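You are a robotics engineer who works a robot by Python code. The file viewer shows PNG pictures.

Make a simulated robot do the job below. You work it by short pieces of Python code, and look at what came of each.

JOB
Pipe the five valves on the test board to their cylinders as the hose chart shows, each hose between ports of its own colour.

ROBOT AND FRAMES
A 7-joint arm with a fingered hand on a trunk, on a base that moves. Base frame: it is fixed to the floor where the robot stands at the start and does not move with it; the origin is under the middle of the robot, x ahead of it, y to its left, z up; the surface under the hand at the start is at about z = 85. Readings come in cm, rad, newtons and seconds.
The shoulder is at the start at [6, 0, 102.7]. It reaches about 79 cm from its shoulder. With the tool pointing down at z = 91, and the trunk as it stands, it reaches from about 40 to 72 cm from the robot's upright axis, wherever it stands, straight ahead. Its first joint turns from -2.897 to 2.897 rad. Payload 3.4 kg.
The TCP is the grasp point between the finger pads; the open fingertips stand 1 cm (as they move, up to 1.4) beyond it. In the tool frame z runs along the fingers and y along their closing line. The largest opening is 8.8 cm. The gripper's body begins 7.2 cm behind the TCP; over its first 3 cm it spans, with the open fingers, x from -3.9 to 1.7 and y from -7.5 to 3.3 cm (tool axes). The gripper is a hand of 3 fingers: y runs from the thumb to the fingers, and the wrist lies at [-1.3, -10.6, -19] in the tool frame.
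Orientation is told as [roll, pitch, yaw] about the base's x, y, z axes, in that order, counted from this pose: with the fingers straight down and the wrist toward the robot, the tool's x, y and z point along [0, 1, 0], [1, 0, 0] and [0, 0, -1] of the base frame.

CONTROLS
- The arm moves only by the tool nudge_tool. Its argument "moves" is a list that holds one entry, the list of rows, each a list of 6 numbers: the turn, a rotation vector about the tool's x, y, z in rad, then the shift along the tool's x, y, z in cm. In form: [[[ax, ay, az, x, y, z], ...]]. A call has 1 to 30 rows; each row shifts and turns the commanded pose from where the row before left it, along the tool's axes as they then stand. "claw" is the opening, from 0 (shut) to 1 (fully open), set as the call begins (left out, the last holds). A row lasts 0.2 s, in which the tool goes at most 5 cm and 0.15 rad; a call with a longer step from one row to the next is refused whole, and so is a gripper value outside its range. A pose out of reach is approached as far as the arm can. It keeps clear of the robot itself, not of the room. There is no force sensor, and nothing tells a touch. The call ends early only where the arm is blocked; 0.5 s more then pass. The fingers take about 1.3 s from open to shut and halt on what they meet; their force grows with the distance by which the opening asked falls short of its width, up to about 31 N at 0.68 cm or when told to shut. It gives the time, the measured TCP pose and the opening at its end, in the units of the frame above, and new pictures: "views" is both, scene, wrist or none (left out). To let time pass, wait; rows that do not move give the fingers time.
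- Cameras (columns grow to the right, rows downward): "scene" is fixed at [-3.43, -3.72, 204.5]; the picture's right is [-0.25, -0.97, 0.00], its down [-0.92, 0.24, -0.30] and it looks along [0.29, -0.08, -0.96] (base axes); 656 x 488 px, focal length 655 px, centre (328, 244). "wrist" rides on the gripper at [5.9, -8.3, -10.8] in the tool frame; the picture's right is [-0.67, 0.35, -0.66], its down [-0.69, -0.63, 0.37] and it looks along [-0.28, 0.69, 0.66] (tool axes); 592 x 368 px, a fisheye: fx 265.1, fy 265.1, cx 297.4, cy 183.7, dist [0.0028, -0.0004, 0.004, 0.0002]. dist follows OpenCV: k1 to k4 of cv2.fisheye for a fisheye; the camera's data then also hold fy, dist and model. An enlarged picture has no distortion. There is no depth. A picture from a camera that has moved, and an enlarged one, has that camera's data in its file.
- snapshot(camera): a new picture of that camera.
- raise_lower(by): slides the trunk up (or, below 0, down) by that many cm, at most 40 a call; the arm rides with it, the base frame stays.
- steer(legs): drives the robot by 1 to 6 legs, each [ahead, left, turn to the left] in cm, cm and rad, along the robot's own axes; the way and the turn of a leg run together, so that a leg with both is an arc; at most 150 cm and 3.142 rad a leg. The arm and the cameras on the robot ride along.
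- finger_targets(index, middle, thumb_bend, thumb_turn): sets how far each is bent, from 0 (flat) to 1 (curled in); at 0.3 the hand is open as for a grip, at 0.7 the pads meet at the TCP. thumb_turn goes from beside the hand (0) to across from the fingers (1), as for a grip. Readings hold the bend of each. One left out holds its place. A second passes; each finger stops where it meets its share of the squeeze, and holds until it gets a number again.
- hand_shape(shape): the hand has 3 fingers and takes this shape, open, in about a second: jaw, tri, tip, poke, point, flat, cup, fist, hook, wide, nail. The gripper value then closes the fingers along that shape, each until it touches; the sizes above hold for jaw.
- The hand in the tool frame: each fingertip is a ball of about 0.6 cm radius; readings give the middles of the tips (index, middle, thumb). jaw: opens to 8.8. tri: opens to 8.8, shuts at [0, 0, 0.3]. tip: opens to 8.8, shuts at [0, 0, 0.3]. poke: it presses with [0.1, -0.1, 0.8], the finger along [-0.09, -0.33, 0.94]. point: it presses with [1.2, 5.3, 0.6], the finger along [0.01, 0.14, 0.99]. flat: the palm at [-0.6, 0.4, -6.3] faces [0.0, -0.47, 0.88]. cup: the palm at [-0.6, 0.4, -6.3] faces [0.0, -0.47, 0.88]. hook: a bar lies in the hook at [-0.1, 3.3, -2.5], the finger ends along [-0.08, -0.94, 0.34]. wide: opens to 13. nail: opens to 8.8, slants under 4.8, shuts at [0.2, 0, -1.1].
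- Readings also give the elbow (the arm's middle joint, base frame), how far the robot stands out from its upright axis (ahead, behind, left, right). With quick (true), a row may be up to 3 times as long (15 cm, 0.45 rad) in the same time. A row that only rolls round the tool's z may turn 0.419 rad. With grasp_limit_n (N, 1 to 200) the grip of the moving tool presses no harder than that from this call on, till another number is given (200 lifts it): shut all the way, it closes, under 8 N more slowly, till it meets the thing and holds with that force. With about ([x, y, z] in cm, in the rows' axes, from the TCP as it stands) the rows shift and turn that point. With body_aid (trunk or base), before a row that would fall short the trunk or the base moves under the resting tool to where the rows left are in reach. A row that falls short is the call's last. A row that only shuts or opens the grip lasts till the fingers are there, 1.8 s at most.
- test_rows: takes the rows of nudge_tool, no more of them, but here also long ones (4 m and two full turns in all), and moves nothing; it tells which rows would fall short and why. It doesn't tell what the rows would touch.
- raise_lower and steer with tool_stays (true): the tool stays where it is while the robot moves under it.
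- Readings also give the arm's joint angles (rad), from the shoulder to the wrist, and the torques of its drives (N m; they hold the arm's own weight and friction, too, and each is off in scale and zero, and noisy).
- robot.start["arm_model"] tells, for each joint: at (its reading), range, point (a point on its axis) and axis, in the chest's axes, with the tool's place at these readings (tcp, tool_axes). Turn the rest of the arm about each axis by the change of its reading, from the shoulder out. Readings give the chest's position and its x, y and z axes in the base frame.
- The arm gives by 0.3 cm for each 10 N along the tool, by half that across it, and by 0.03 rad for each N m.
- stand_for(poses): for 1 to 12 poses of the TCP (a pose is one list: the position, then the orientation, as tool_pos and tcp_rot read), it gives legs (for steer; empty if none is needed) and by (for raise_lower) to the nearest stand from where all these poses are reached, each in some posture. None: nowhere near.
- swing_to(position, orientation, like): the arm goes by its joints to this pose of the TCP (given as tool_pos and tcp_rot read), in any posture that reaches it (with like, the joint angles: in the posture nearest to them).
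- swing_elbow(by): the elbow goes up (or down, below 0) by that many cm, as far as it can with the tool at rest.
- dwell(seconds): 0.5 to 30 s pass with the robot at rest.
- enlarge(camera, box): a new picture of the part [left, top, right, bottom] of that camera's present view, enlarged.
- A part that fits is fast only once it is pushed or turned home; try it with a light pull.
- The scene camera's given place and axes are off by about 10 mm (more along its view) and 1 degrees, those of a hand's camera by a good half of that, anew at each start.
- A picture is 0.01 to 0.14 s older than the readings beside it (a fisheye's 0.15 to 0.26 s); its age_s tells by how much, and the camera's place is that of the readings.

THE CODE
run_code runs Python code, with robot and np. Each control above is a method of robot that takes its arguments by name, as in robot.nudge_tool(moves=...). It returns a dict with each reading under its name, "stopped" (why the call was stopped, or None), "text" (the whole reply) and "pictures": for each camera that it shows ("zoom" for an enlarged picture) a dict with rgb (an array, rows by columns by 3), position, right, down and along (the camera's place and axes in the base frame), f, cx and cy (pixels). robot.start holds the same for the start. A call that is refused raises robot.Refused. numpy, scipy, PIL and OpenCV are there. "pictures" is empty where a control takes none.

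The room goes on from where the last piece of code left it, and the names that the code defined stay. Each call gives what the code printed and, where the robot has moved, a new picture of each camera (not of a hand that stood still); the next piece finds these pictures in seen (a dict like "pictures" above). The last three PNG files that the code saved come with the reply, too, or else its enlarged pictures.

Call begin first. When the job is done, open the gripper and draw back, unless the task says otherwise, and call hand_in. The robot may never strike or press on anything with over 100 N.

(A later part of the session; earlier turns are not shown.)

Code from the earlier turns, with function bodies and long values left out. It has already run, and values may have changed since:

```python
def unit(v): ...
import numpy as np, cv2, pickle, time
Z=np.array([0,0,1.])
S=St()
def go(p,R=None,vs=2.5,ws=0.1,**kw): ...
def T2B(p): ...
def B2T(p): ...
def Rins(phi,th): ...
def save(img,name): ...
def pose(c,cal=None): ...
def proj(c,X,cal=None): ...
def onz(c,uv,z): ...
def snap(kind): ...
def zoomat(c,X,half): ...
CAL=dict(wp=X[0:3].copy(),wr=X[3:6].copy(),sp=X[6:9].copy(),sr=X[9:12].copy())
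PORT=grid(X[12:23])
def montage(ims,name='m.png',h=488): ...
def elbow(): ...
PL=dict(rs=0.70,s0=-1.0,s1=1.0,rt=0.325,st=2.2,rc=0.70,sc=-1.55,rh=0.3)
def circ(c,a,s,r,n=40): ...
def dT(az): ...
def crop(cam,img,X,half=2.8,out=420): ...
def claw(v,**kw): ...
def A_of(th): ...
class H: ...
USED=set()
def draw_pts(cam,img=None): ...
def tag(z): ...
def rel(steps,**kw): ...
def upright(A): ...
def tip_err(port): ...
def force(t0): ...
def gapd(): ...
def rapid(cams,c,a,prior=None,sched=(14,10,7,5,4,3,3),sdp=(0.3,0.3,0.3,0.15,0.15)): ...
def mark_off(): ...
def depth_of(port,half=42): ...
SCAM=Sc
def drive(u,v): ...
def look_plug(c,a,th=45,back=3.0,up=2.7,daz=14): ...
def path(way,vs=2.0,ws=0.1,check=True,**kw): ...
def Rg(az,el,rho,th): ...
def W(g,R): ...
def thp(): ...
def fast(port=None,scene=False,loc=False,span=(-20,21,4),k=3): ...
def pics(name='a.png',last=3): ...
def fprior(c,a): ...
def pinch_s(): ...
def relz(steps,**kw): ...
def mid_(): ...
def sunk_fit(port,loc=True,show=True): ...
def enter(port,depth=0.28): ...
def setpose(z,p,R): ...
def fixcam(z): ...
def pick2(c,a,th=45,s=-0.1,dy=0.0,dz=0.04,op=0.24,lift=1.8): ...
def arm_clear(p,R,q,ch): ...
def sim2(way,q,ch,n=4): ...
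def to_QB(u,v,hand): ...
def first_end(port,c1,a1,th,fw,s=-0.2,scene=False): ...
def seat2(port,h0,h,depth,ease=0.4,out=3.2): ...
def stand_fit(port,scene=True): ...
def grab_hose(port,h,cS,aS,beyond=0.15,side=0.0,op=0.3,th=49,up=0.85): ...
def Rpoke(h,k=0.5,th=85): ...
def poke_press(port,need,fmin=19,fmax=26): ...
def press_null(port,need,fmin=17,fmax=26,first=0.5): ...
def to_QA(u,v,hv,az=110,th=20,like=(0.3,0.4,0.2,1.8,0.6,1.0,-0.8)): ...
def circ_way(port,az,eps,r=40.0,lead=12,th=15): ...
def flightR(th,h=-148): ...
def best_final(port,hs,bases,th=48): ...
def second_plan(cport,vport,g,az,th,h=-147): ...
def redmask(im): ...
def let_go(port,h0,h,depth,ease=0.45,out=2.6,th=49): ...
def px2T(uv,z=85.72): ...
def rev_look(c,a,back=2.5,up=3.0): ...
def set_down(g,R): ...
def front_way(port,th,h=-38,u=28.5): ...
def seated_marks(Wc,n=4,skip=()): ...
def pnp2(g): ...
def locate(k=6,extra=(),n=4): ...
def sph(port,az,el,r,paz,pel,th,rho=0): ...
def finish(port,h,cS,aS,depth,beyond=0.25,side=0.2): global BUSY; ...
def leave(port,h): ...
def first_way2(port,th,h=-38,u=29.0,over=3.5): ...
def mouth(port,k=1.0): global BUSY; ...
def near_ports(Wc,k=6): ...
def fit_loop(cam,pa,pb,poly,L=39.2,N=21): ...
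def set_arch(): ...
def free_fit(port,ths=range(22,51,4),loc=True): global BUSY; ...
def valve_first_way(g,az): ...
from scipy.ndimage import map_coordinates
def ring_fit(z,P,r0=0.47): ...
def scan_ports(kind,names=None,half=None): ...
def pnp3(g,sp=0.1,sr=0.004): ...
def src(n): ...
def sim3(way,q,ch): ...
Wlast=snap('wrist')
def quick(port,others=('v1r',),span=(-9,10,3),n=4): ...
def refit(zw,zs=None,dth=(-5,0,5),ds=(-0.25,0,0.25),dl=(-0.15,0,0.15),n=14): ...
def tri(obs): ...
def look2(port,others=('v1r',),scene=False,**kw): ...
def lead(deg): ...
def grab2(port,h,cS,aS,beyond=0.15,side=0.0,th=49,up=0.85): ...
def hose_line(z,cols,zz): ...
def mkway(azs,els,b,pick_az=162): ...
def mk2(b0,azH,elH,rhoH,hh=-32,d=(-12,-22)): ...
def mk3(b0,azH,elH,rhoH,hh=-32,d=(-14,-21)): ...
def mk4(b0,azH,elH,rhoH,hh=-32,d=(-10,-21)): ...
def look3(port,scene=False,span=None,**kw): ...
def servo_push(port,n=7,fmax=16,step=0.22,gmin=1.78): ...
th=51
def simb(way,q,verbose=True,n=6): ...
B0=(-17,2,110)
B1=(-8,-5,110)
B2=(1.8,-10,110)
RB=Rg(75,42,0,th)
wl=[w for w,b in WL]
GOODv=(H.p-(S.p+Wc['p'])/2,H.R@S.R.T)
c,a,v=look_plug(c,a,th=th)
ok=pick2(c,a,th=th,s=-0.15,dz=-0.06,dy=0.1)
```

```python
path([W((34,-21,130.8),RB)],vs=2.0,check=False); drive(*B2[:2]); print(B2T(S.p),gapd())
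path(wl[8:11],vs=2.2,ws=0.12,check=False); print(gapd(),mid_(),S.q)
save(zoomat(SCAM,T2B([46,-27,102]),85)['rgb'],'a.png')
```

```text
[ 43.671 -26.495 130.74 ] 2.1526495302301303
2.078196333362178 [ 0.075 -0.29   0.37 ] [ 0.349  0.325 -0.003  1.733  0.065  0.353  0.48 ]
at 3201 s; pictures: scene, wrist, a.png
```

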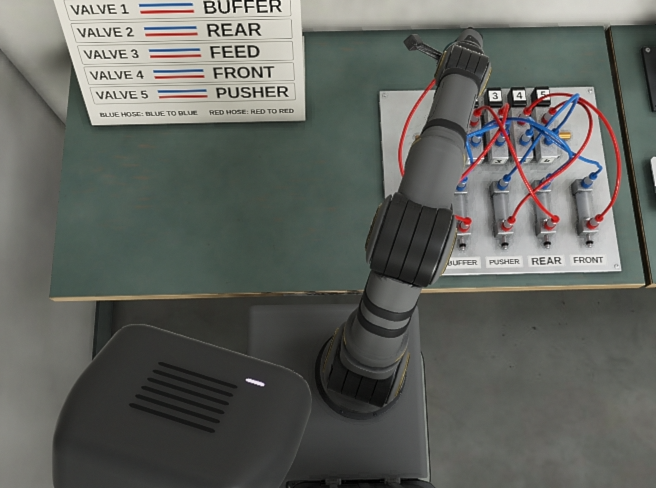

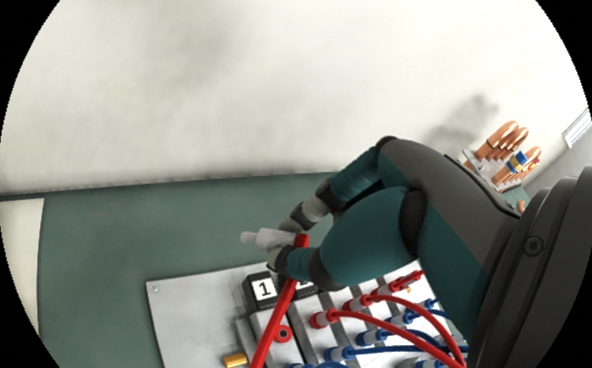

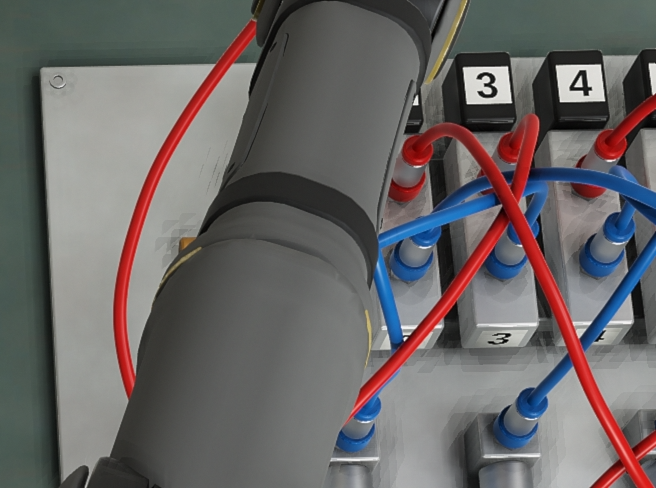

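```python
port='v1r'; BUSY={port}; H.good=GOODv; H.log=[]
pf,Rf=W((54.3,-28.7,96.0),Rins(-134,49)); pf=pf-GOODv[0]
path([wl[11],(pf,Rf)],vs=1.5,ws=0.12,check=False); print(gapd(),mid_(),S.q)
H.c=mid_()+0.19*A_of(50); H.a=A_of(50)
quick(port,others=(),span=(-16,17,4))
if H.v>0.5 and 32<thp()<68:
    relz([(Z*0.5-tip_err(port),upright(H.A),0.45)],ws=0.08)
    look2(port,others=(),dth=(-3,0,3),ds=(0,),dl=(-0.12,0,0.12),n=8)
pics(last=2); print(H.log,S.q)
```

```text
2.14403824592753 [ 0.16  -0.275  0.38 ] [-0.258  0.775 -0.44   1.489 -0.78   0.941  0.944]
t3204 score 0.65/0.00 th 46.0 ay -0.18 c [ 0.338 -0.251  0.467] dtip -0.00 axis [-0.094  0.167 -0.981] tip-port [-0.608  0.634  1.493]
   rings ['v1r'] [0.] true-read [-0.08  0.26  0.02] gap 2.14 real 1.5+0.4 s
pinch at s -0.18, plug outward by -0.07, gap 2.14
t3205 score 0.63/0.00 th 45.0 ay -0.18 c [ 0.35  -0.272  0.436] dtip 0.00 axis [ 0.017  0.008 -1.   ] tip-port [0.041 0.132 0.534]
pinch at s -0.17, plug outward by -0.09, gap 2.14
   rings ['v1r'] [0.] true-read [0.   0.23 0.09] gap 2.14
[(3204.2, 46.0), (3205.3, 45.0)] [-0.396  0.857 -0.552  1.557 -0.927  0.906  1.223]
at 3205 s; pictures: scene, wrist, a.png
```

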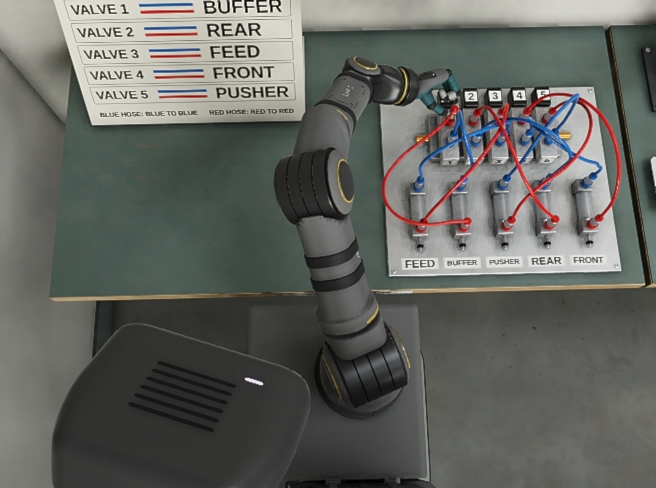

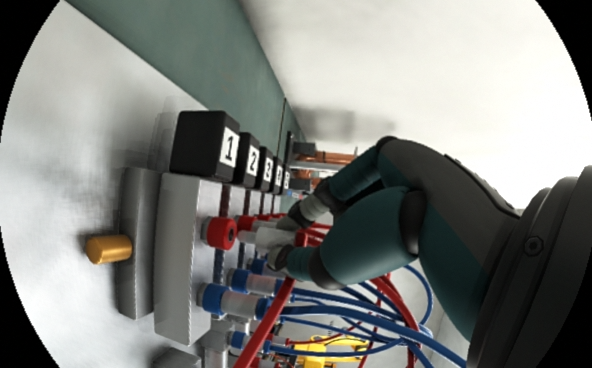

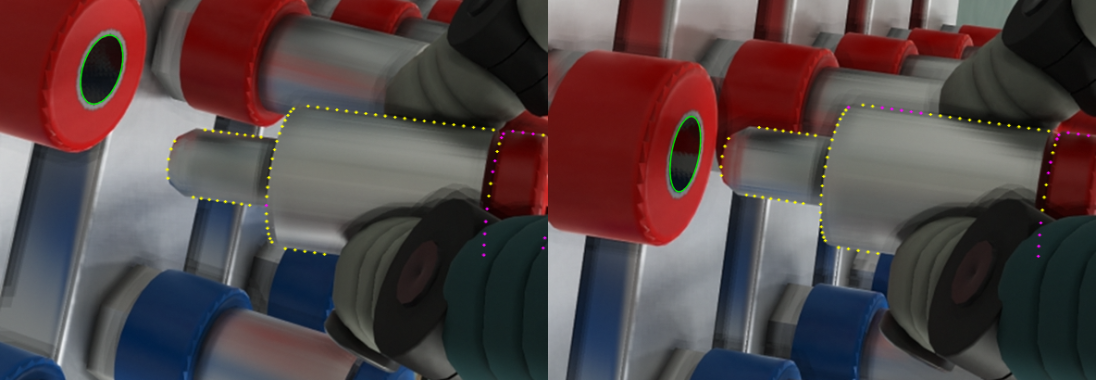

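```python
look3(port,scene=True,dth=(-2,0,2),ds=(0,),dl=(-0.12,0,0.12),n=12); pics(last=1); print(H.log,S.q,S.tips)
```

```text
pnp fallback: few marks ['v1b']
t3205 score 0.61/0.36 th 45.0 ay -0.18 c [ 0.34  -0.247  0.479] dtip 0.04 axis [ 0.019  0.011 -1.   ] tip-port [0.048 0.089 0.455]
pinch at s -0.19, plug outward by -0.06, gap 2.14
[(3204.2, 46.0), (3205.3, 45.0), (3205.3, 45.0)] [-0.396  0.857 -0.552  1.557 -0.927  0.906  1.223] [[ 0.41  0.75  0.57]
 [-0.75 -0.18 -4.89]
 [-0.09 -1.3   0.19]]
at 3205 s; pictures: a.png
```

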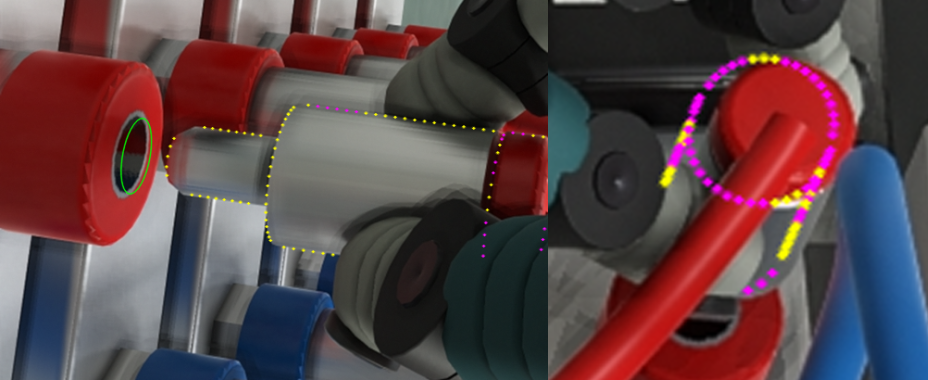

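```python
Wc=snap('wrist'); z=zoomat(Wc,S.p+S.R@(H.c+1.1*H.a),46); zc=tag(zoomat(SCAM,H.C,55))
p,R=(z['p']+S.p)/2+H.good[0],H.good[1]@z['R']; zz=setpose(z,p,R); mu,r,q=ring_fit(zz,PORT[port],0.46); print('ring',mu-proj(zz,PORT[port]),r,q)
pa,Ra,res=pnp3({port:(zz,mu,PORT[port],0.6)},sp=0.15,sr=0.005); los=unit(PORT[port]-pose(zz)[0]); print(B2T(pa-p),'los',B2T(los))
best=[]
for dl in (-0.25,-0.12,0,0.12,0.25,0.37):
    H.p,H.R=pa+los*dl,Ra; H.cj=CAL; zw=tag(fixcam(z)); c0,a0=H.p+H.R@H.c,H.R@H.a; lp=unit(los-a0*(a0@los)); out=[]
    for t in (-0.12,-0.06,0,0.06,0.12):
        for d in (-0.1,0,0.1):
            out.append(rapid([zw,zc],c0+los*d,unit(a0+lp*t),fprior,sched=(7,5,4,3,3)))
    c1,a1,v=max(out,key=lambda b:b[2]); best.append((v,dl,c1,a1,zw,H.p.copy()))
    print('dl %.2f score %.2f tip'%(dl,v),np.round(B2T(c1+a1*PL['st']-PORT[port]),2),'axis',np.round(B2T(a1),3),'ay %.2f'%(H.R.T@a1)[1],'prior',np.round(fprior(c1,a1),1))
v,dl,c1,a1,zw,H.p=max(best,key=lambda b:b[0]); rapid([zw,zc],c1,a1,fprior,sched=(3,))
im=draw_pts(zc); cv2.polylines(im,[np.round((proj(zc,circ(PORT[port],Z,0,0.46))-0.5)*16).astype(np.int32)],True,(0,255,0),1,cv2.LINE_AA,4)
montage([draw_pts(zw)[90:500],crop(zc,im,c1,2.2,410)],'a.png',520)
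```

```text
ring [-8.789 -0.945] 0.45822720782667775 0.9027777777777778
[-0.002 -0.026  0.078] los [-0.139 -0.923 -0.358]
dl -0.25 score 0.41 tip [0.1  0.55 0.53] axis [ 0.037  0.185 -0.982] ay -0.28 prior [2.  0.3]
dl -0.12 score 0.50 tip [0.05 0.23 0.49] axis [ 0.022  0.099 -0.995] ay -0.24 prior [1.9 0.5]
dl 0.00 score 0.55 tip [-0.   -0.06  0.47] axis [ 0.007  0.022 -1.   ] ay -0.20 prior [1.7 0.7]
dl 0.12 score 0.57 tip [-0.   -0.07  0.46] axis [ 0.007  0.018 -1.   ] ay -0.19 prior [1.1 0.7]
dl 0.25 score 0.60 tip [-0.   -0.1   0.44] axis [ 0.001  0.014 -1.   ] ay -0.19 prior [0.5 0.7]
dl 0.37 score 0.61 tip [-0.   -0.09  0.43] axis [ 0.001  0.017 -1.   ] ay -0.20 prior [-0.3  0.7]
at 3205 s; pictures: a.png
```

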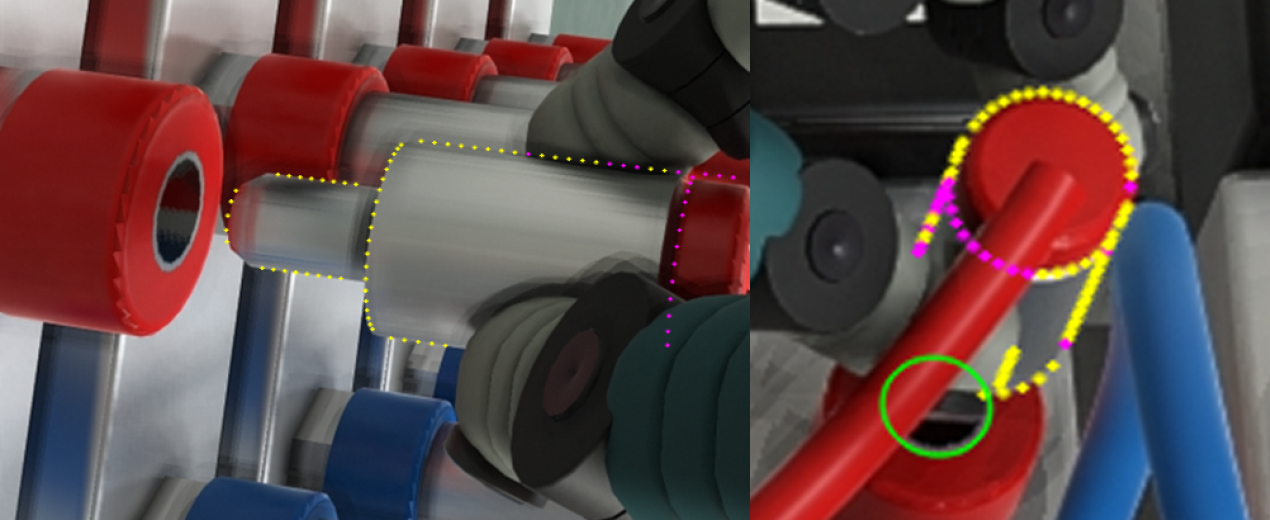

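```python
v,dl,c1,a1,zw,H.p=best[4]; H.R=Ra; H.C,H.A=c1,a1; H.c=H.R.T@(c1-H.p); H.a=H.R.T@a1; H.v=v
H.good=(H.p-(z['p']+S.p)/2,H.good[1]); print(B2T(H.good[0])); mark_off(); H.dR=H.R@S.R.T
F=enter(port,0.3)
montage([zoomat(setpose(Wlast,S.p,S.R),PORT[port]+Z*1.0,36)['rgb'],zoomat(SCAM,PORT[port]+Z*1.5,20)['rgb']],'a.png',560); print(S.tips)
```

```text
[-0.037 -0.008  0.004]
entered, force [ 1.  -0.4 -2.2]
[[ 0.41  0.75  0.57]
 [-0.75 -0.18 -4.89]
 [-0.09 -1.3   0.19]]
at 3207 s; pictures: scene, wrist, a.png
```

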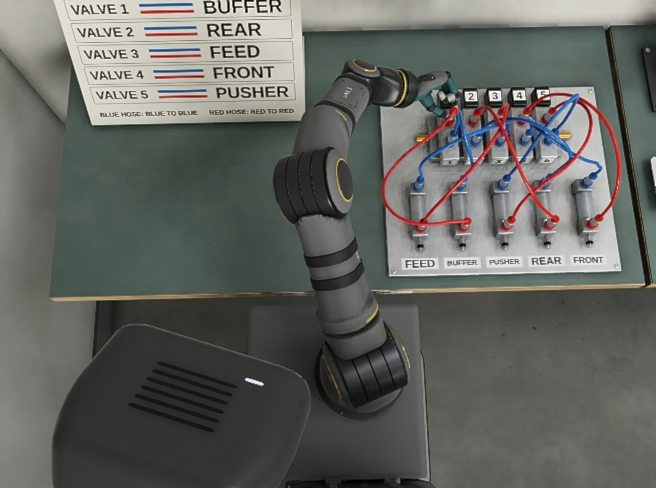

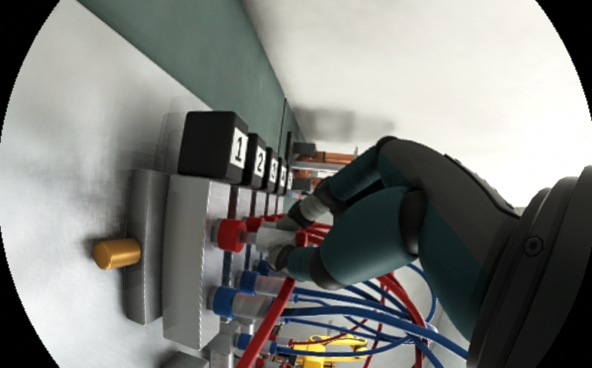

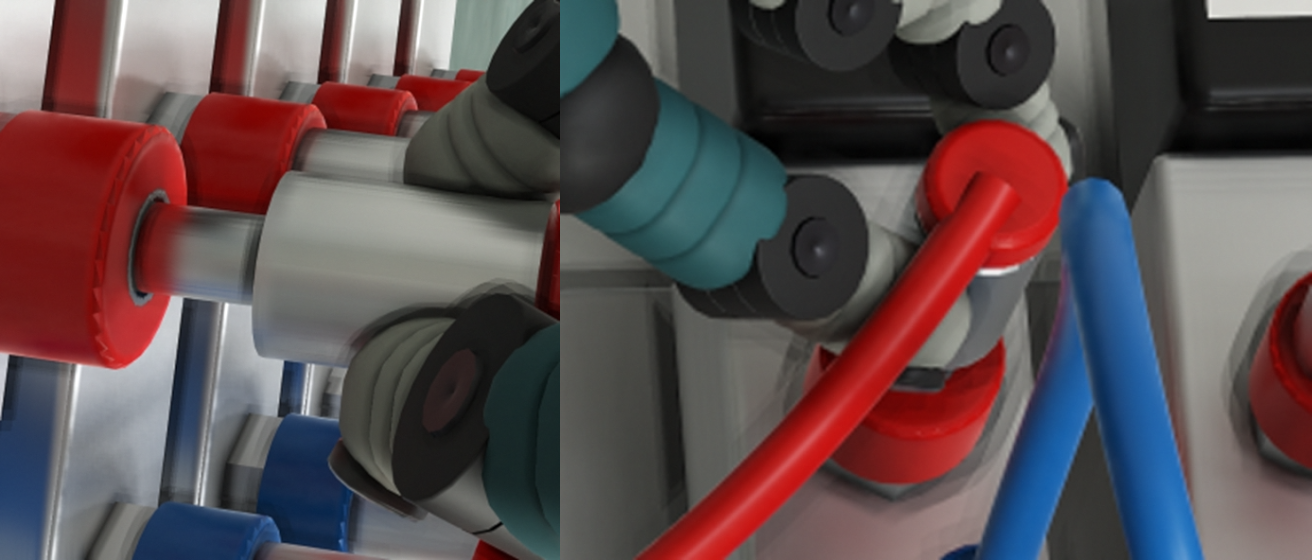

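```python
def sunk2(port):
    sunk_fit(port,show=False); P=PORT[port]; zc=tag(zoomat(SCAM,P+Z*2,55)); zc['sunk']=P[2]+0.05; zw=H.zw
    def pr(c,a):
        x=c+a*((P[2]-0.1-c[2])/a[2])-P; return np.r_[x[:2]/0.05,fprior(c,a)*[0.2,0.3]]
    los=unit((P-pose(zw)[0])*[1,1,0]); dep=-tip_err(port)[2]; out=[]
    for t in (-0.08,0,0.08):
        a0=unit(H.A+los*t); out.append(rapid([zw,zc],P-a0*(PL['st']-dep),a0,pr,sched=(6,4,3,3)))
    c,a,v=max(out,key=lambda b:b[2]); rapid([zw,zc],c,a,pr,sched=(3,))
    H.C,H.A=c,a; H.c=H.R.T@(c-H.p); H.a=H.R.T@a; H.v2=v; H.shots.append((zw,zc,port,c.copy()))
    print('sunk: score %.2f/%.2f depth %.2f tilt'%(H.v,v,-tip_err(port)[2]),np.round(B2T(a),2),'pinch-port',np.round(B2T(H.p+H.R@mid_()-P),2)); pinch_s()
def servo2(port,n=7,fmax=16,step=0.22,gmin=1.78):
    for k in range(n):
        dep=-tip_err(port)[2]; s=(mid_()-H.c)@H.a; outw=-(mid_()-H.c)@np.array([-H.a[2],0,H.a[0]])
        if max(H.v,H.v2)<0.42 or gapd()<gmin or dep>1.17 or s>0.45 or outw>0.3: print('stop: v %.2f gap %.2f dep %.2f s %.2f out %.2f'%(H.v,gapd(),dep,s,outw)); break
        lat=H.A*[1,1,0]*1.5; nl=np.linalg.norm(lat); lat*=min(1,0.2/(nl+1e-9))
        rel([(-Z*(step if nl<0.15 else step*0.4)+lat,np.zeros(3),0.15)]); F=force(H.t0); print('F',np.round(F,1)); sunk2(port)
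        if -F[2]>fmax: break
sunk2(port); servo2(port,n=4,fmax=12); pics(last=1); print(S.tips)
```

```text
pnp fallback: few marks ['v1b']
sunk: score 0.60/0.47 depth 0.32 tilt [-0.    0.06 -1.  ] pinch-port [-0.11 -0.12  2.1 ]
pinch at s -0.17, plug outward by -0.07, gap 2.14
F [-0.7  0.1 -1.2]
  pnp fallback: few marks ['v1b']
sunk: score 0.58/0.47 depth 0.36 tilt [ 0.01  0.06 -1.  ] pinch-port [-0.04 -0.16  2.07]
pinch at s -0.18, plug outward by -0.05, gap 2.09
F [-1.6  1.  -1.8]
  pnp fallback: few marks ['v1b']
sunk: score 0.64/0.46 depth 0.44 tilt [ 0.05  0.02 -1.  ] pinch-port [-0.25 -0.06  2.03]
pinch at s -0.22, plug outward by -0.11, gap 2.10
F [-1.1  1.4 -4.1]
  pnp fallback: few marks ['v1b']
sunk: score 0.61/0.52 depth 0.39 tilt [ 0.02  0.03 -1.  ] pinch-port [-0.14 -0.23  1.93]
pinch at s -0.07, plug outward by -0.19, gap 2.13
F [-0.9  1.3 -4.8]
  pnp fallback: few marks []
sunk: score 0.60/0.28 depth 0.91 tilt [-0.02  0.08 -1.  ] pinch-port [ 0.09 -0.05  1.46]
pinch at s -0.12, plug outward by 0.08, gap 2.06
[[ 0.12  0.9   0.52]
 [-0.75 -0.18 -4.89]
 [-0.37 -1.09  0.32]]
at 3210 s; pictures: scene, wrist, a.png
```

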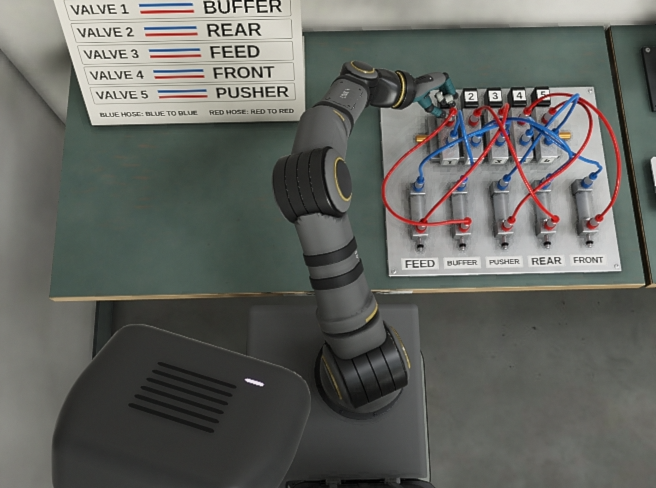

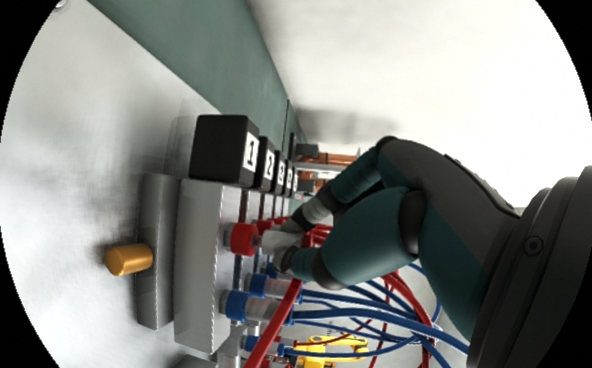

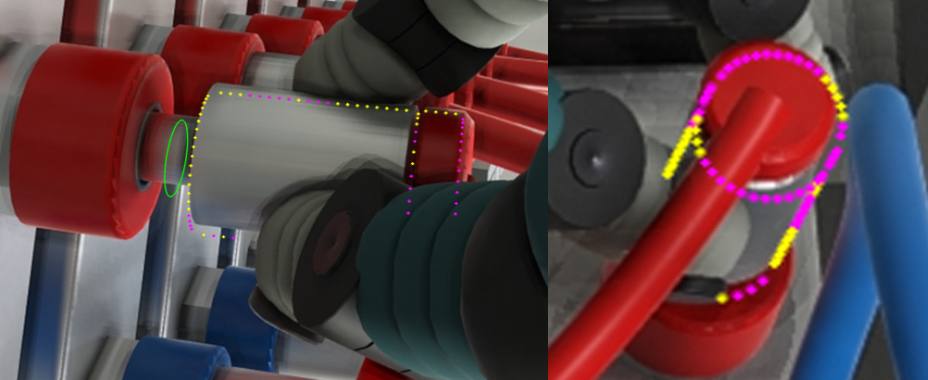

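```python
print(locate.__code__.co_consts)
def ring_loc(port,show=True):
    Wc=snap('wrist'); z=zoomat(Wc,PORT[port]+Z*1.5,46); p,R=(z['p']+S.p)/2+H.good[0],H.good[1]@z['R']; zz=setpose(z,p,R); P=PORT[port]
    f=cv2.GaussianBlur(z['rgb'].astype(np.float32),(0,0),0.8); red=(f[...,0]-np.maximum(f[...,1],f[...,2]))/(f[...,0]+25)
    smp=lambda X:map_coordinates(red,[X[...,1]-0.5,X[...,0]-0.5],order=1,mode='nearest')
    o=pose(zz)[0]; e1=unit((o-P)*[1,1,0]); e2=np.cross(Z,e1); t=np.linspace(-1.35,1.35,30)[:,None]; E=e1*np.cos(t)+e2*np.sin(t)
    U=proj(zz,P+E*0.46); N=proj(zz,P+E*0.56)-U; N/=np.linalg.norm(N,axis=1)[:,None]
    gx=np.arange(-44,45,1.); G=np.stack(np.meshgrid(gx,gx),-1).reshape(-1,1,2)
    sc=(np.clip(smp(G+U+2.5*N),0,0.5)-np.clip(smp(G+U-2*N),0,0.5)).mean(1)+0.5*(np.clip(smp(G+U+8*N),0,0.5).mean(1)-0.5); du=G[sc.argmax(),0]
    H.p,H.R,res=pnp3({port:(zz,proj(zz,P)+du,P,0.6)},sp=0.15,sr=0.004); H.cj=CAL; mark_off(); H.dR=H.R@S.R.T
    if show: print('  rim shift',du,'score %.2f'%sc.max(),'true-read',np.round(B2T(H.p-(z['p']+S.p)/2),2))
def sunk2(port):
    ring_loc(port); sunk_fit(port,loc=False,show=False); P=PORT[port]; zc=tag(zoomat(SCAM,P+Z*2,55)); zc['sunk']=P[2]+0.05; zw=H.zw
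    def pr(c,a):
        x=c+a*((P[2]-0.1-c[2])/a[2])-P; return np.r_[x[:2]/0.05,fprior(c,a)*[0.2,0.3]]
    los=unit((P-pose(zw)[0])*[1,1,0]); dep=-tip_err(port)[2]; out=[]
    for t in (-0.08,0,0.08):
        a0=unit(H.A+los*t); out.append(rapid([zw,zc],P-a0*(PL['st']-dep),a0,pr,sched=(6,4,3,3)))
    c,a,v=max(out,key=lambda b:b[2]); rapid([zw,zc],c,a,pr,sched=(3,))
    H.C,H.A=c,a; H.c=H.R.T@(c-H.p); H.a=H.R.T@a; H.v2=v; H.shots.append((zw,zc,port,c.copy()))
    print('sunk: score %.2f/%.2f depth %.2f tilt'%(H.v,v,-tip_err(port)[2]),np.round(B2T(a),2),'pinch-port',np.round(B2T(H.p+H.R@mid_()-P),2)); pinch_s()
sunk2(port); pics(last=1)
```

```text
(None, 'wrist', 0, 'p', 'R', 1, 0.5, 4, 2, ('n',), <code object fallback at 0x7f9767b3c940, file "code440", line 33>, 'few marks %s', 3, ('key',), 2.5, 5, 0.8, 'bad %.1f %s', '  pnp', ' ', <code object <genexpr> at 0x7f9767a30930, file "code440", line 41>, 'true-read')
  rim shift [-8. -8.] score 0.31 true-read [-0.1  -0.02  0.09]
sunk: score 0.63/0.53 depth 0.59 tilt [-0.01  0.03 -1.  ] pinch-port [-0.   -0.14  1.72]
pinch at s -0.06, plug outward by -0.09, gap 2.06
at 3210 s; pictures: a.png
```

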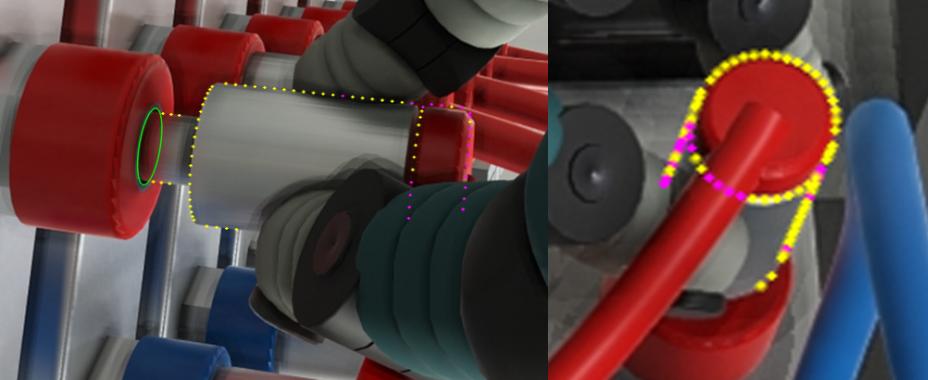

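```python
servo2(port,n=4,fmax=14); pics(last=2); print(S.tips)
```

```text
F [-3.3  2.6 -5.2]
  rim shift [2. 5.] score 0.30 true-read [ 0.01 -0.01 -0.02]
sunk: score 0.53/0.24 depth 0.72 tilt [ 0.04  0.06 -1.  ] pinch-port [-0.06 -0.12  1.63]
pinch at s -0.10, plug outward by -0.01, gap 2.17
F [-1.8  1.6 -9.1]
  rim shift [ 1. -6.] score 0.25 true-read [-0.09  0.    0.  ]
sunk: score 0.54/0.57 depth 0.75 tilt [-0.05  0.02 -1.  ] pinch-port [ 0.01 -0.06  1.53]
pinch at s -0.03, plug outward by -0.07, gap 2.09
F [-4.6  3.6 -9.4]
  rim shift [-11.   0.] score 0.23 true-read [-0.03 -0.03  0.1 ]
sunk: score 0.58/0.55 depth 0.78 tilt [-0.05  0.01 -1.  ] pinch-port [-0.02  0.01  1.53]
pinch at s -0.05, plug outward by -0.06, gap 1.86
F [ -5.6   3.6 -10.4]
  rim shift [-9.  0.] score 0.22 true-read [-0.03 -0.03  0.09]
sunk: score 0.56/0.60 depth 0.82 tilt [-0.03  0.   -1.  ] pinch-port [-0.03 -0.01  1.38]
pinch at s 0.06, plug outward by -0.06, gap 2.04
[[ 0.07  0.89  0.48]
 [-0.75 -0.18 -4.89]
 [-0.68 -0.99  0.21]]
at 3213 s; pictures: scene, wrist, a.png
```

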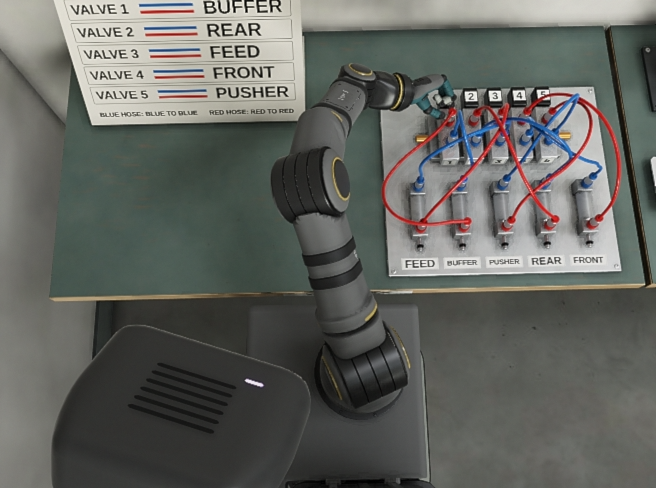

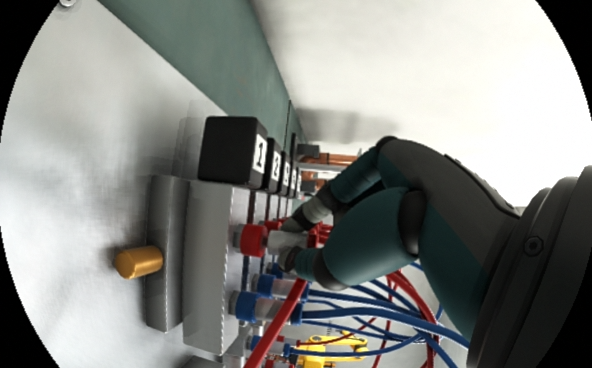

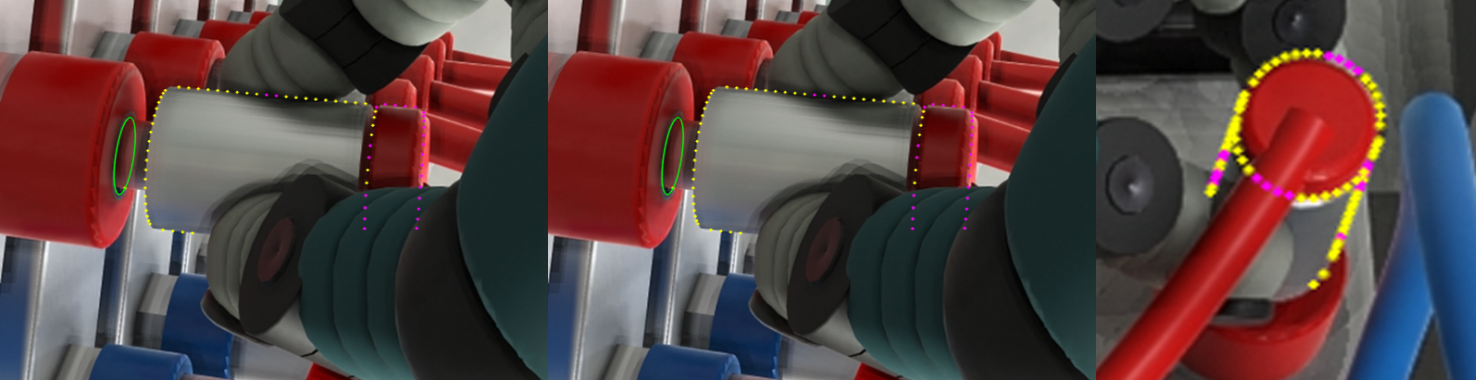

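```python
servo2(port,n=3,fmax=17,step=0.24); pics(last=2); print(S.tips)
```

```text
F [-6.   3.4 -8. ]
  rim shift [-12.   8.] score 0.11 true-read [ 0.05 -0.04  0.1 ]
sunk: score 0.53/0.42 depth 1.12 tilt [-0.  0. -1.] pinch-port [ 0.06 -0.05  0.98]
pinch at s 0.15, plug outward by 0.01, gap 2.04
F [ -4.7   4.1 -11.1]
  rim shift [-3. -1.] score 0.08 true-read [-0.04 -0.01  0.03]
sunk: score 0.55/0.45 depth 0.98 tilt [ 0.02 -0.01 -1.  ] pinch-port [-0.14 -0.05  1.  ]
pinch at s 0.27, plug outward by -0.10, gap 2.04
F [ -3.9   1.3 -13.5]
  rim shift [-20. -10.] score 0.09 true-read [-0.11 -0.04  0.2 ]
sunk: score 0.51/0.49 depth 1.02 tilt [ 0.02 -0.01 -1.  ] pinch-port [-0.08 -0.1   0.99]
pinch at s 0.24, plug outward by -0.11, gap 2.00
[[ 0.07  0.89  0.48]
 [-0.75 -0.18 -4.89]
 [-0.87 -0.84  0.12]]
at 3215 s; pictures: scene, wrist, a.png
```

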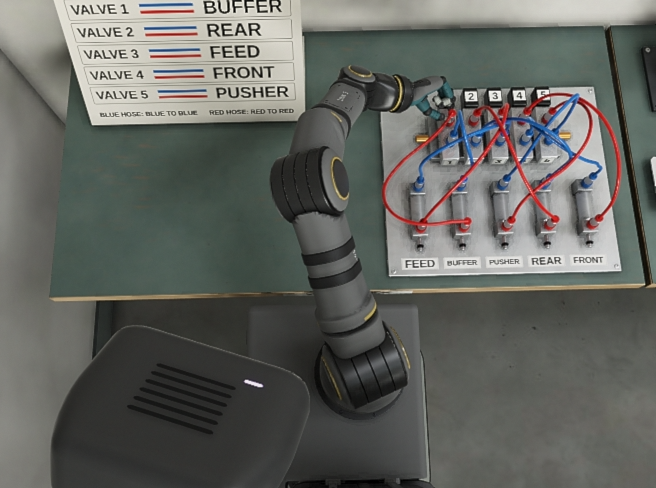

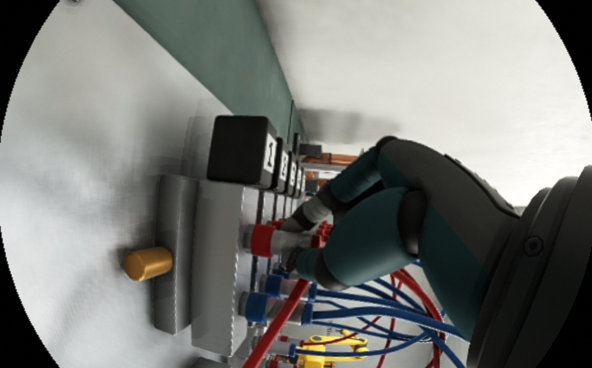

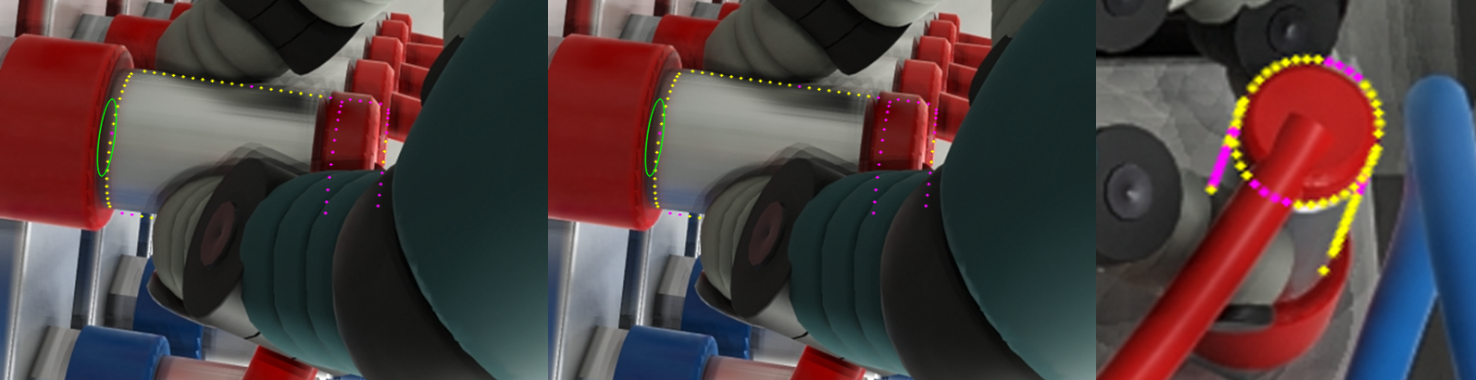

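```python
rel([(Z*0.75+T2B([0.15,-0.1,0]),np.zeros(3),0.25)]); print(force(H.t0)); claw(0.3,grasp_limit_n=200)
go(S.p+dT(52)*3.0+Z*0.4,S.R,vs=0.6)
path([W((57.2,-27.2,97.5),Rins(-148,52))],vs=1.0,ws=0.08)
locate(k=6); d,v=depth_of(port); print('depth',d,v); im=H.seat.copy()
d2,v2=depth_of('v2r'); print('v2r',d2,v2)
montage([im,H.seat],'a.png',520)
```

```text
[-0.471 -0.355 -2.914]
  pnp fallback: few marks ['v1b']
depth 1.0475469417928878 0.28768208247286375
v2r 1.059240412254809 0.4196617444106232
at 3220 s; pictures: scene, wrist, a.png
```

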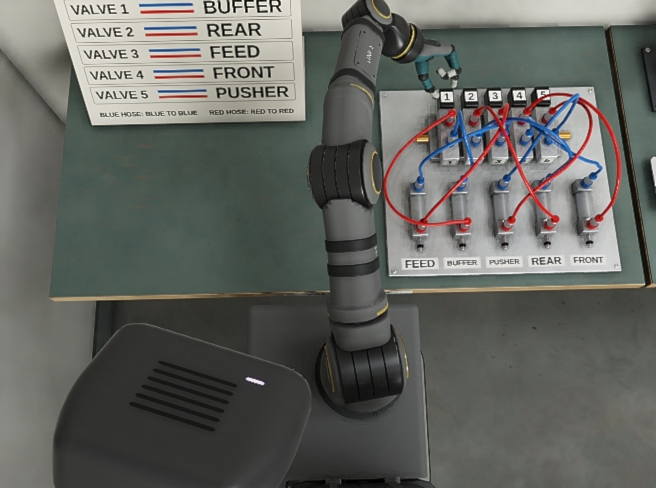

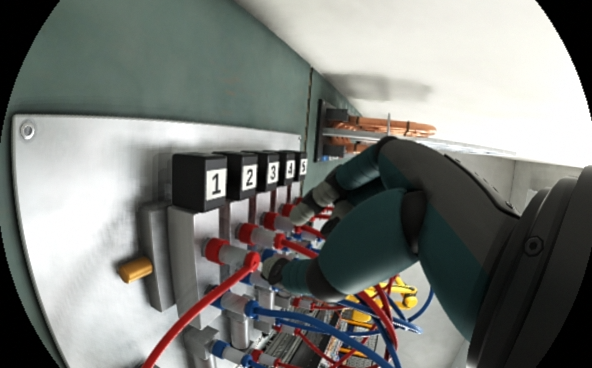

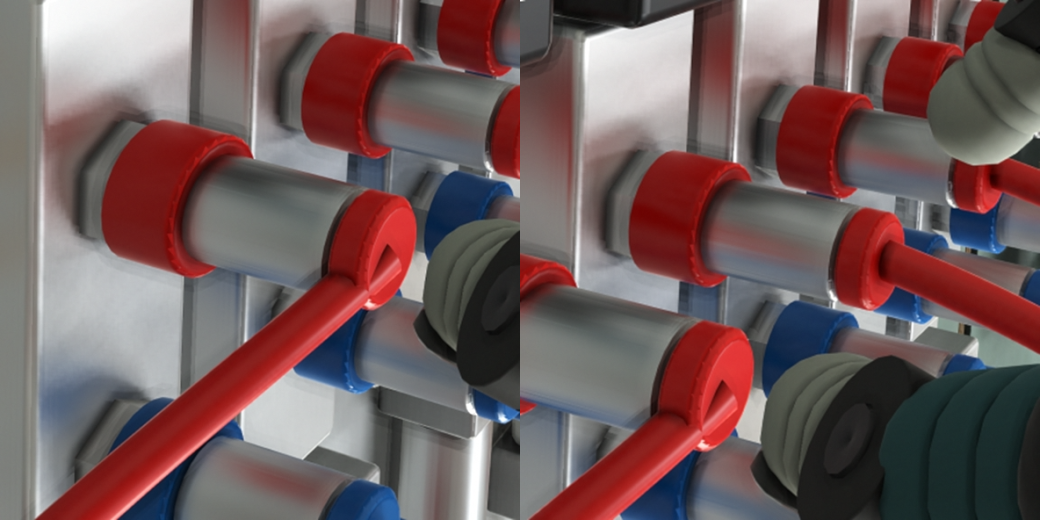

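```python
USED.add('v1r'); BUSY=set(); H.good=(np.zeros(3),np.eye(3))
way=[W((59,-25,106),Rg(46,-40,0,50)),W((54,-12,110),Rg(50,-10,0,40)),W((46,-4,106),Rg(40,0,0,10))]
sim2([(S.p,S.R)]+way,S.q,(S.cp,None)); path(way,vs=2.0,ws=0.1)
drive(-8,0); print(B2T(S.p),S.q)
```

```text
[ 57.4 -27.   97.8] q [-0.18  0.98 -0.4   1.04 -0.59  1.28  0.92] err 0.00 fore 9.0 hand 6.3 chart 6.6
[ 58.9 -25.1 106.3] q [ 0.08  0.33 -0.21  1.64 -0.2   0.53  0.7 ] err 0.00 fore 9.0 hand 6.8 chart 9.0
[ 53.9 -12.1 110.2] q [-0.01 -0.07 -0.1   2.09 -0.04  0.31  0.8 ] err 0.00 fore 9.0 hand 7.3 chart 9.0
[ 45.9  -4.1 106.3] q [-0.03 -0.1   0.35  2.16 -0.73  0.84  1.74] err 0.00 fore 9.0 hand 9.0 chart 9.0
[ 36.164   5.985 106.21 ] [-0.03  -0.094  0.347  2.157 -0.735  0.836  1.745]
at 3228 s; pictures: scene, wrist
```

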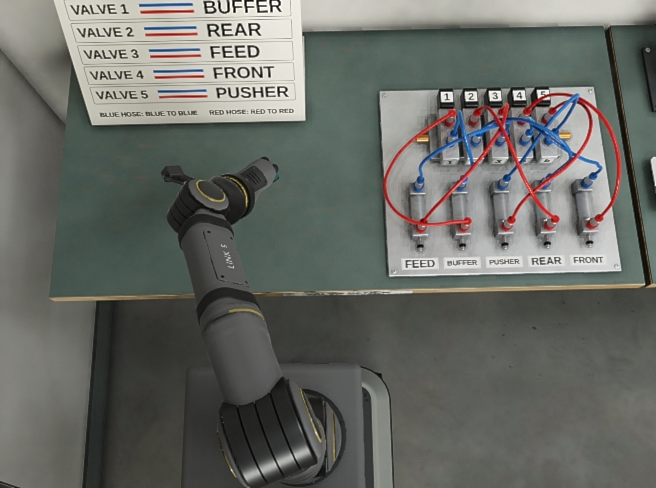

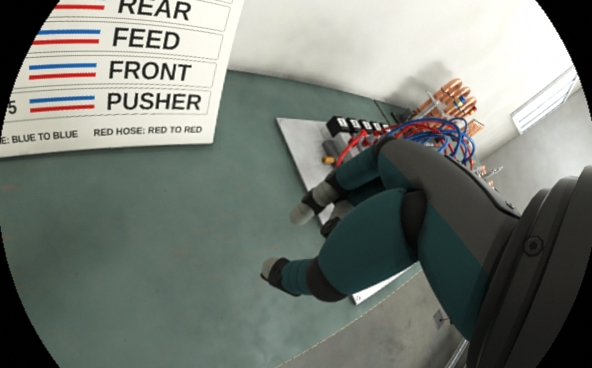

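```python
way=[W((30,2,97),Rg(5,0,0,0))]
sim2([(S.p,S.R)]+way,S.q,(S.cp,None)); path(way,vs=2.0,ws=0.1)
Wc=snap('wrist'); zw=zoomat(Wc,T2B([43,-22,95]),100); zs=zoomat(SCAM,T2B([43,-24,95]),85)
save(zw['rgb'],'a.png'); save(zs['rgb'],'b.png')
```

```text
[ 36.2   6.  106.2] q [-0.03 -0.1   0.35  2.16 -0.73  0.83  1.75] err 0.00 fore 9.0 hand 9.0 chart 9.0
[30.   2.  97.3] q [-0.04  0.17  0.38  2.18 -0.74  1.17  2.33] err 0.00 fore 9.0 hand 9.0 chart 9.0
at 3230 s; pictures: scene, wrist, a.png, b.png
```

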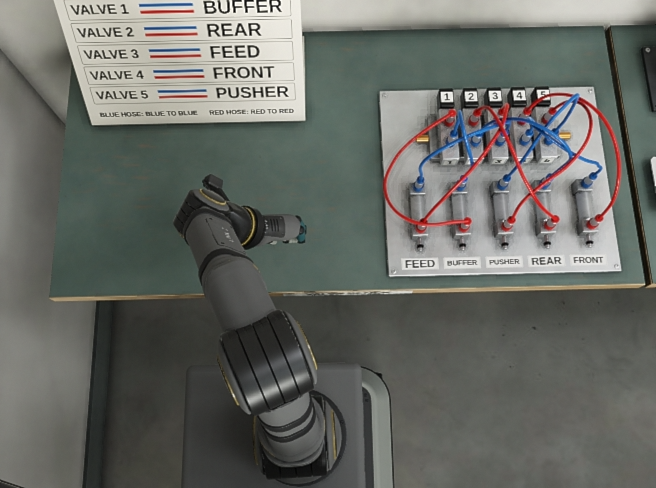

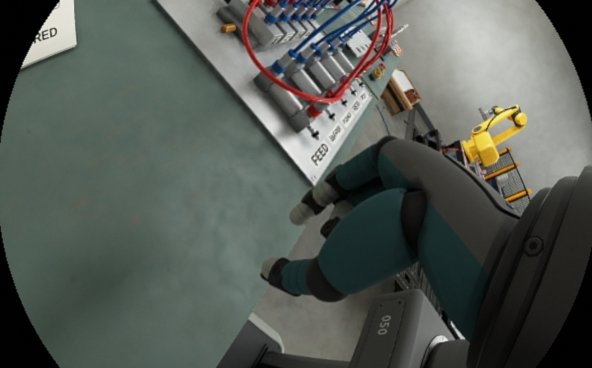

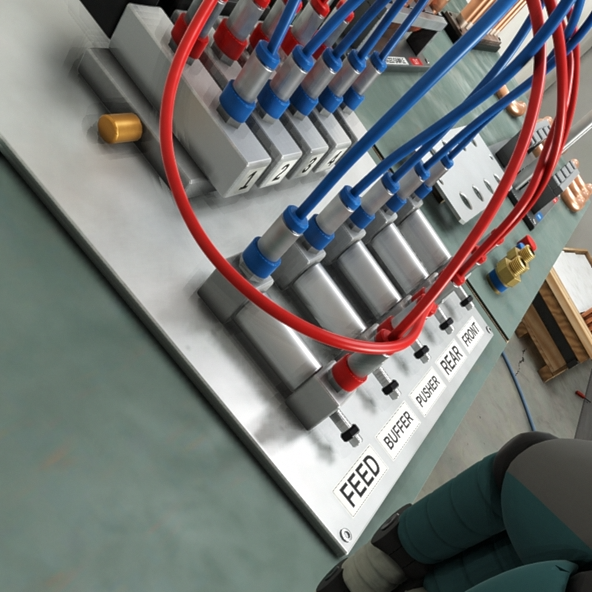

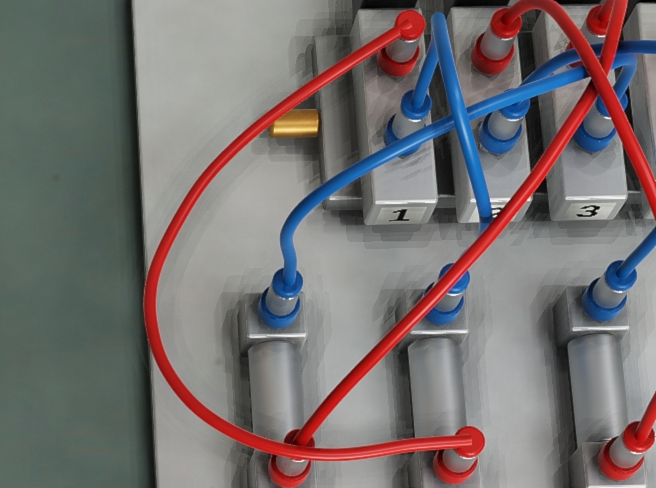

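```python
def densify(P,n=20):
    P=np.array(P,float); return np.vstack([np.linspace(P[i],P[i+1],n,endpoint=False) for i in range(len(P)-1)]+[P[-1:]])
ps=[(400,30),(340,68),(280,110),(220,163),(180,218),(155,275),(151,320),(165,372),(200,412),(250,441),(320,455),(380,450),(465,441)]
pw=densify([(212,0),(190,40),(172,85),(165,130),(172,175),(195,228),(235,280),(285,317),(335,340),(375,348),(405,341)])
pts=[]
for uv in ps[1:-2]:
    zz=np.arange(86,100,0.05); X=np.array([onz(zs,np.array(uv,float),z_) for z_ in zz]); U=proj(zw,X); dd=np.linalg.norm(U[:,None]-pw[None],axis=2).min(1); i=dd.argmin(); pts.append(B2T(X[i])); print(uv,np.round(pts[-1],1),round(dd[i],1))
pts=np.array([B2T(PORT['v1r']+Z*2.7)]+pts+[B2T(PORT['c2r']+Z*2.7)]); sl=np.r_[0,np.cumsum(np.linalg.norm(np.diff(pts,axis=0),axis=1))]; print(np.round(sl,1))
```

```text
(340, 68) [ 51.9 -25.1  94.9] 1.8
(280, 110) [ 50.4 -22.4  93.6] 0.5
(220, 163) [ 48.4 -19.6  92.2] 0.9
(180, 218) [ 45.9 -17.6  91.5] 0.8
(155, 275) [ 43.  -16.3  91.5] 0.7
(151, 320) [ 40.7 -16.   91.7] 0.9
(165, 372) [ 37.9 -16.4  92.3] 0.2
(200, 412) [ 35.7 -17.9  92.7] 0.9
(250, 441) [ 34.2 -20.1  92.9] 0.4
(320, 455) [ 34.  -23.5  91.2] 0.4
[ 0.   4.3  7.7 11.4 14.7 17.9 20.2 23.1 25.7 28.4 32.3 39.1]
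at 3230 s; pictures: none, as the robot has not moved
```

```python
Rh=Rg(0,0,0,0); G=np.array([41.6,-16.05,91.65])
lift=[W((41.8,-15.8,96),Rh),W((42.2,-17,101),Rh),W((42.7,-19.3,105.5),Rh),W((43.2,-22.3,108.3),Rh),W((43.5,-25,109.7),Rh)]
for b in ((-8,0,110),(-6,-10,110),(-4,-4,110)):
    print(b,simb([(W((38,-8,100),Rh),b),(W(G,Rh),b)]+[(w,b) for w in lift],S.q,verbose=False))
r=simb([(W((38,-8,100),Rh),(-6,-6,110)),(W(G,Rh),(-6,-6,110))]+[(w,(-6,-6,110)) for w in lift],S.q)
drive(-6,-6); claw(0.22,grasp_limit_n=200); path([W(G+[-3,0.5,3.2],Rh)],vs=1.8)
zw=zoomat(snap('wrist'),T2B(G),70); im=zw['rgb'].copy()
for X in densify(pts[2:-2],3):
    uv=proj(zw,T2B(X)); cv2.circle(im,(int(uv[0]),int(uv[1])),2,(255,255,0),-1)
uv=proj(zw,T2B(G)); cv2.circle(im,(int(uv[0]),int(uv[1])),5,(0,255,0),1); save(im,'a.png')
```

```text
(-8, 0, 110) (np.float64(0.00044770175001626036), np.float64(0.7036102571571146), 9, array([ 0.223,  0.491, -0.134,  1.271, -0.584,  1.21 ,  1.4  ]))
(-6, -10, 110) (np.float64(0.0006969542555665693), np.float64(0.6782819104657889), 9, array([-0.072,  0.326, -0.218,  1.512, -0.6  ,  1.273,  1.61 ]))
(-4, -4, 110) (np.float64(0.0007067711058677518), np.float64(0.5462097554375758), 9, array([ 0.137,  0.287, -0.139,  1.56 , -0.634,  1.185,  1.515]))
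[ 38.  -8. 100.] (-6, -6, 110) q [-0.03  0.27  0.23  1.91 -0.73  1.25  2.16] err 0.00 step 0.26 fore 9.0 hand 9.0 chart 9.0 L 23.6
[ 41.6 -16.   91.6] (-6, -6, 110) q [ 0.03  0.53  0.05  1.84 -0.85  0.98  2.15] err 0.00 step 0.05 fore 9.0 hand 2.3 chart 9.0 L 15.6
[ 41.8 -15.8  96. ] (-6, -6, 110) q [-0.01  0.44  0.01  1.81 -0.77  1.06  2.04] err 0.00 step 0.02 fore 9.0 hand 2.1 chart 9.0 L 16.4
[ 42.2 -17.  101. ] (-6, -6, 110) q [-0.02  0.36 -0.04  1.75 -0.71  1.14  1.9 ] err 0.00 step 0.02 fore 9.0 hand 1.6 chart 9.0 L 17.4
[ 42.7 -19.3 105.5] (-6, -6, 110) q [-0.    0.32 -0.08  1.65 -0.67  1.21  1.76] err 0.00 step 0.02 fore 9.0 hand 1.5 chart 9.0 L 18.8
[ 43.2 -22.3 108.3] (-6, -6, 110) q [ 0.03  0.33 -0.13  1.55 -0.64  1.23  1.63] err 0.00 step 0.02 fore 9.0 hand 1.1 chart 9.0 L 19.7
[ 43.5 -25.  109.7] (-6, -6, 110) q [ 0.06  0.35 -0.17  1.48 -0.61  1.23  1.54] err 0.00 step 0.02 fore 9.0 hand 0.7 chart 9.0 L 20.2
at 3235 s; pictures: scene, wrist, a.png
```

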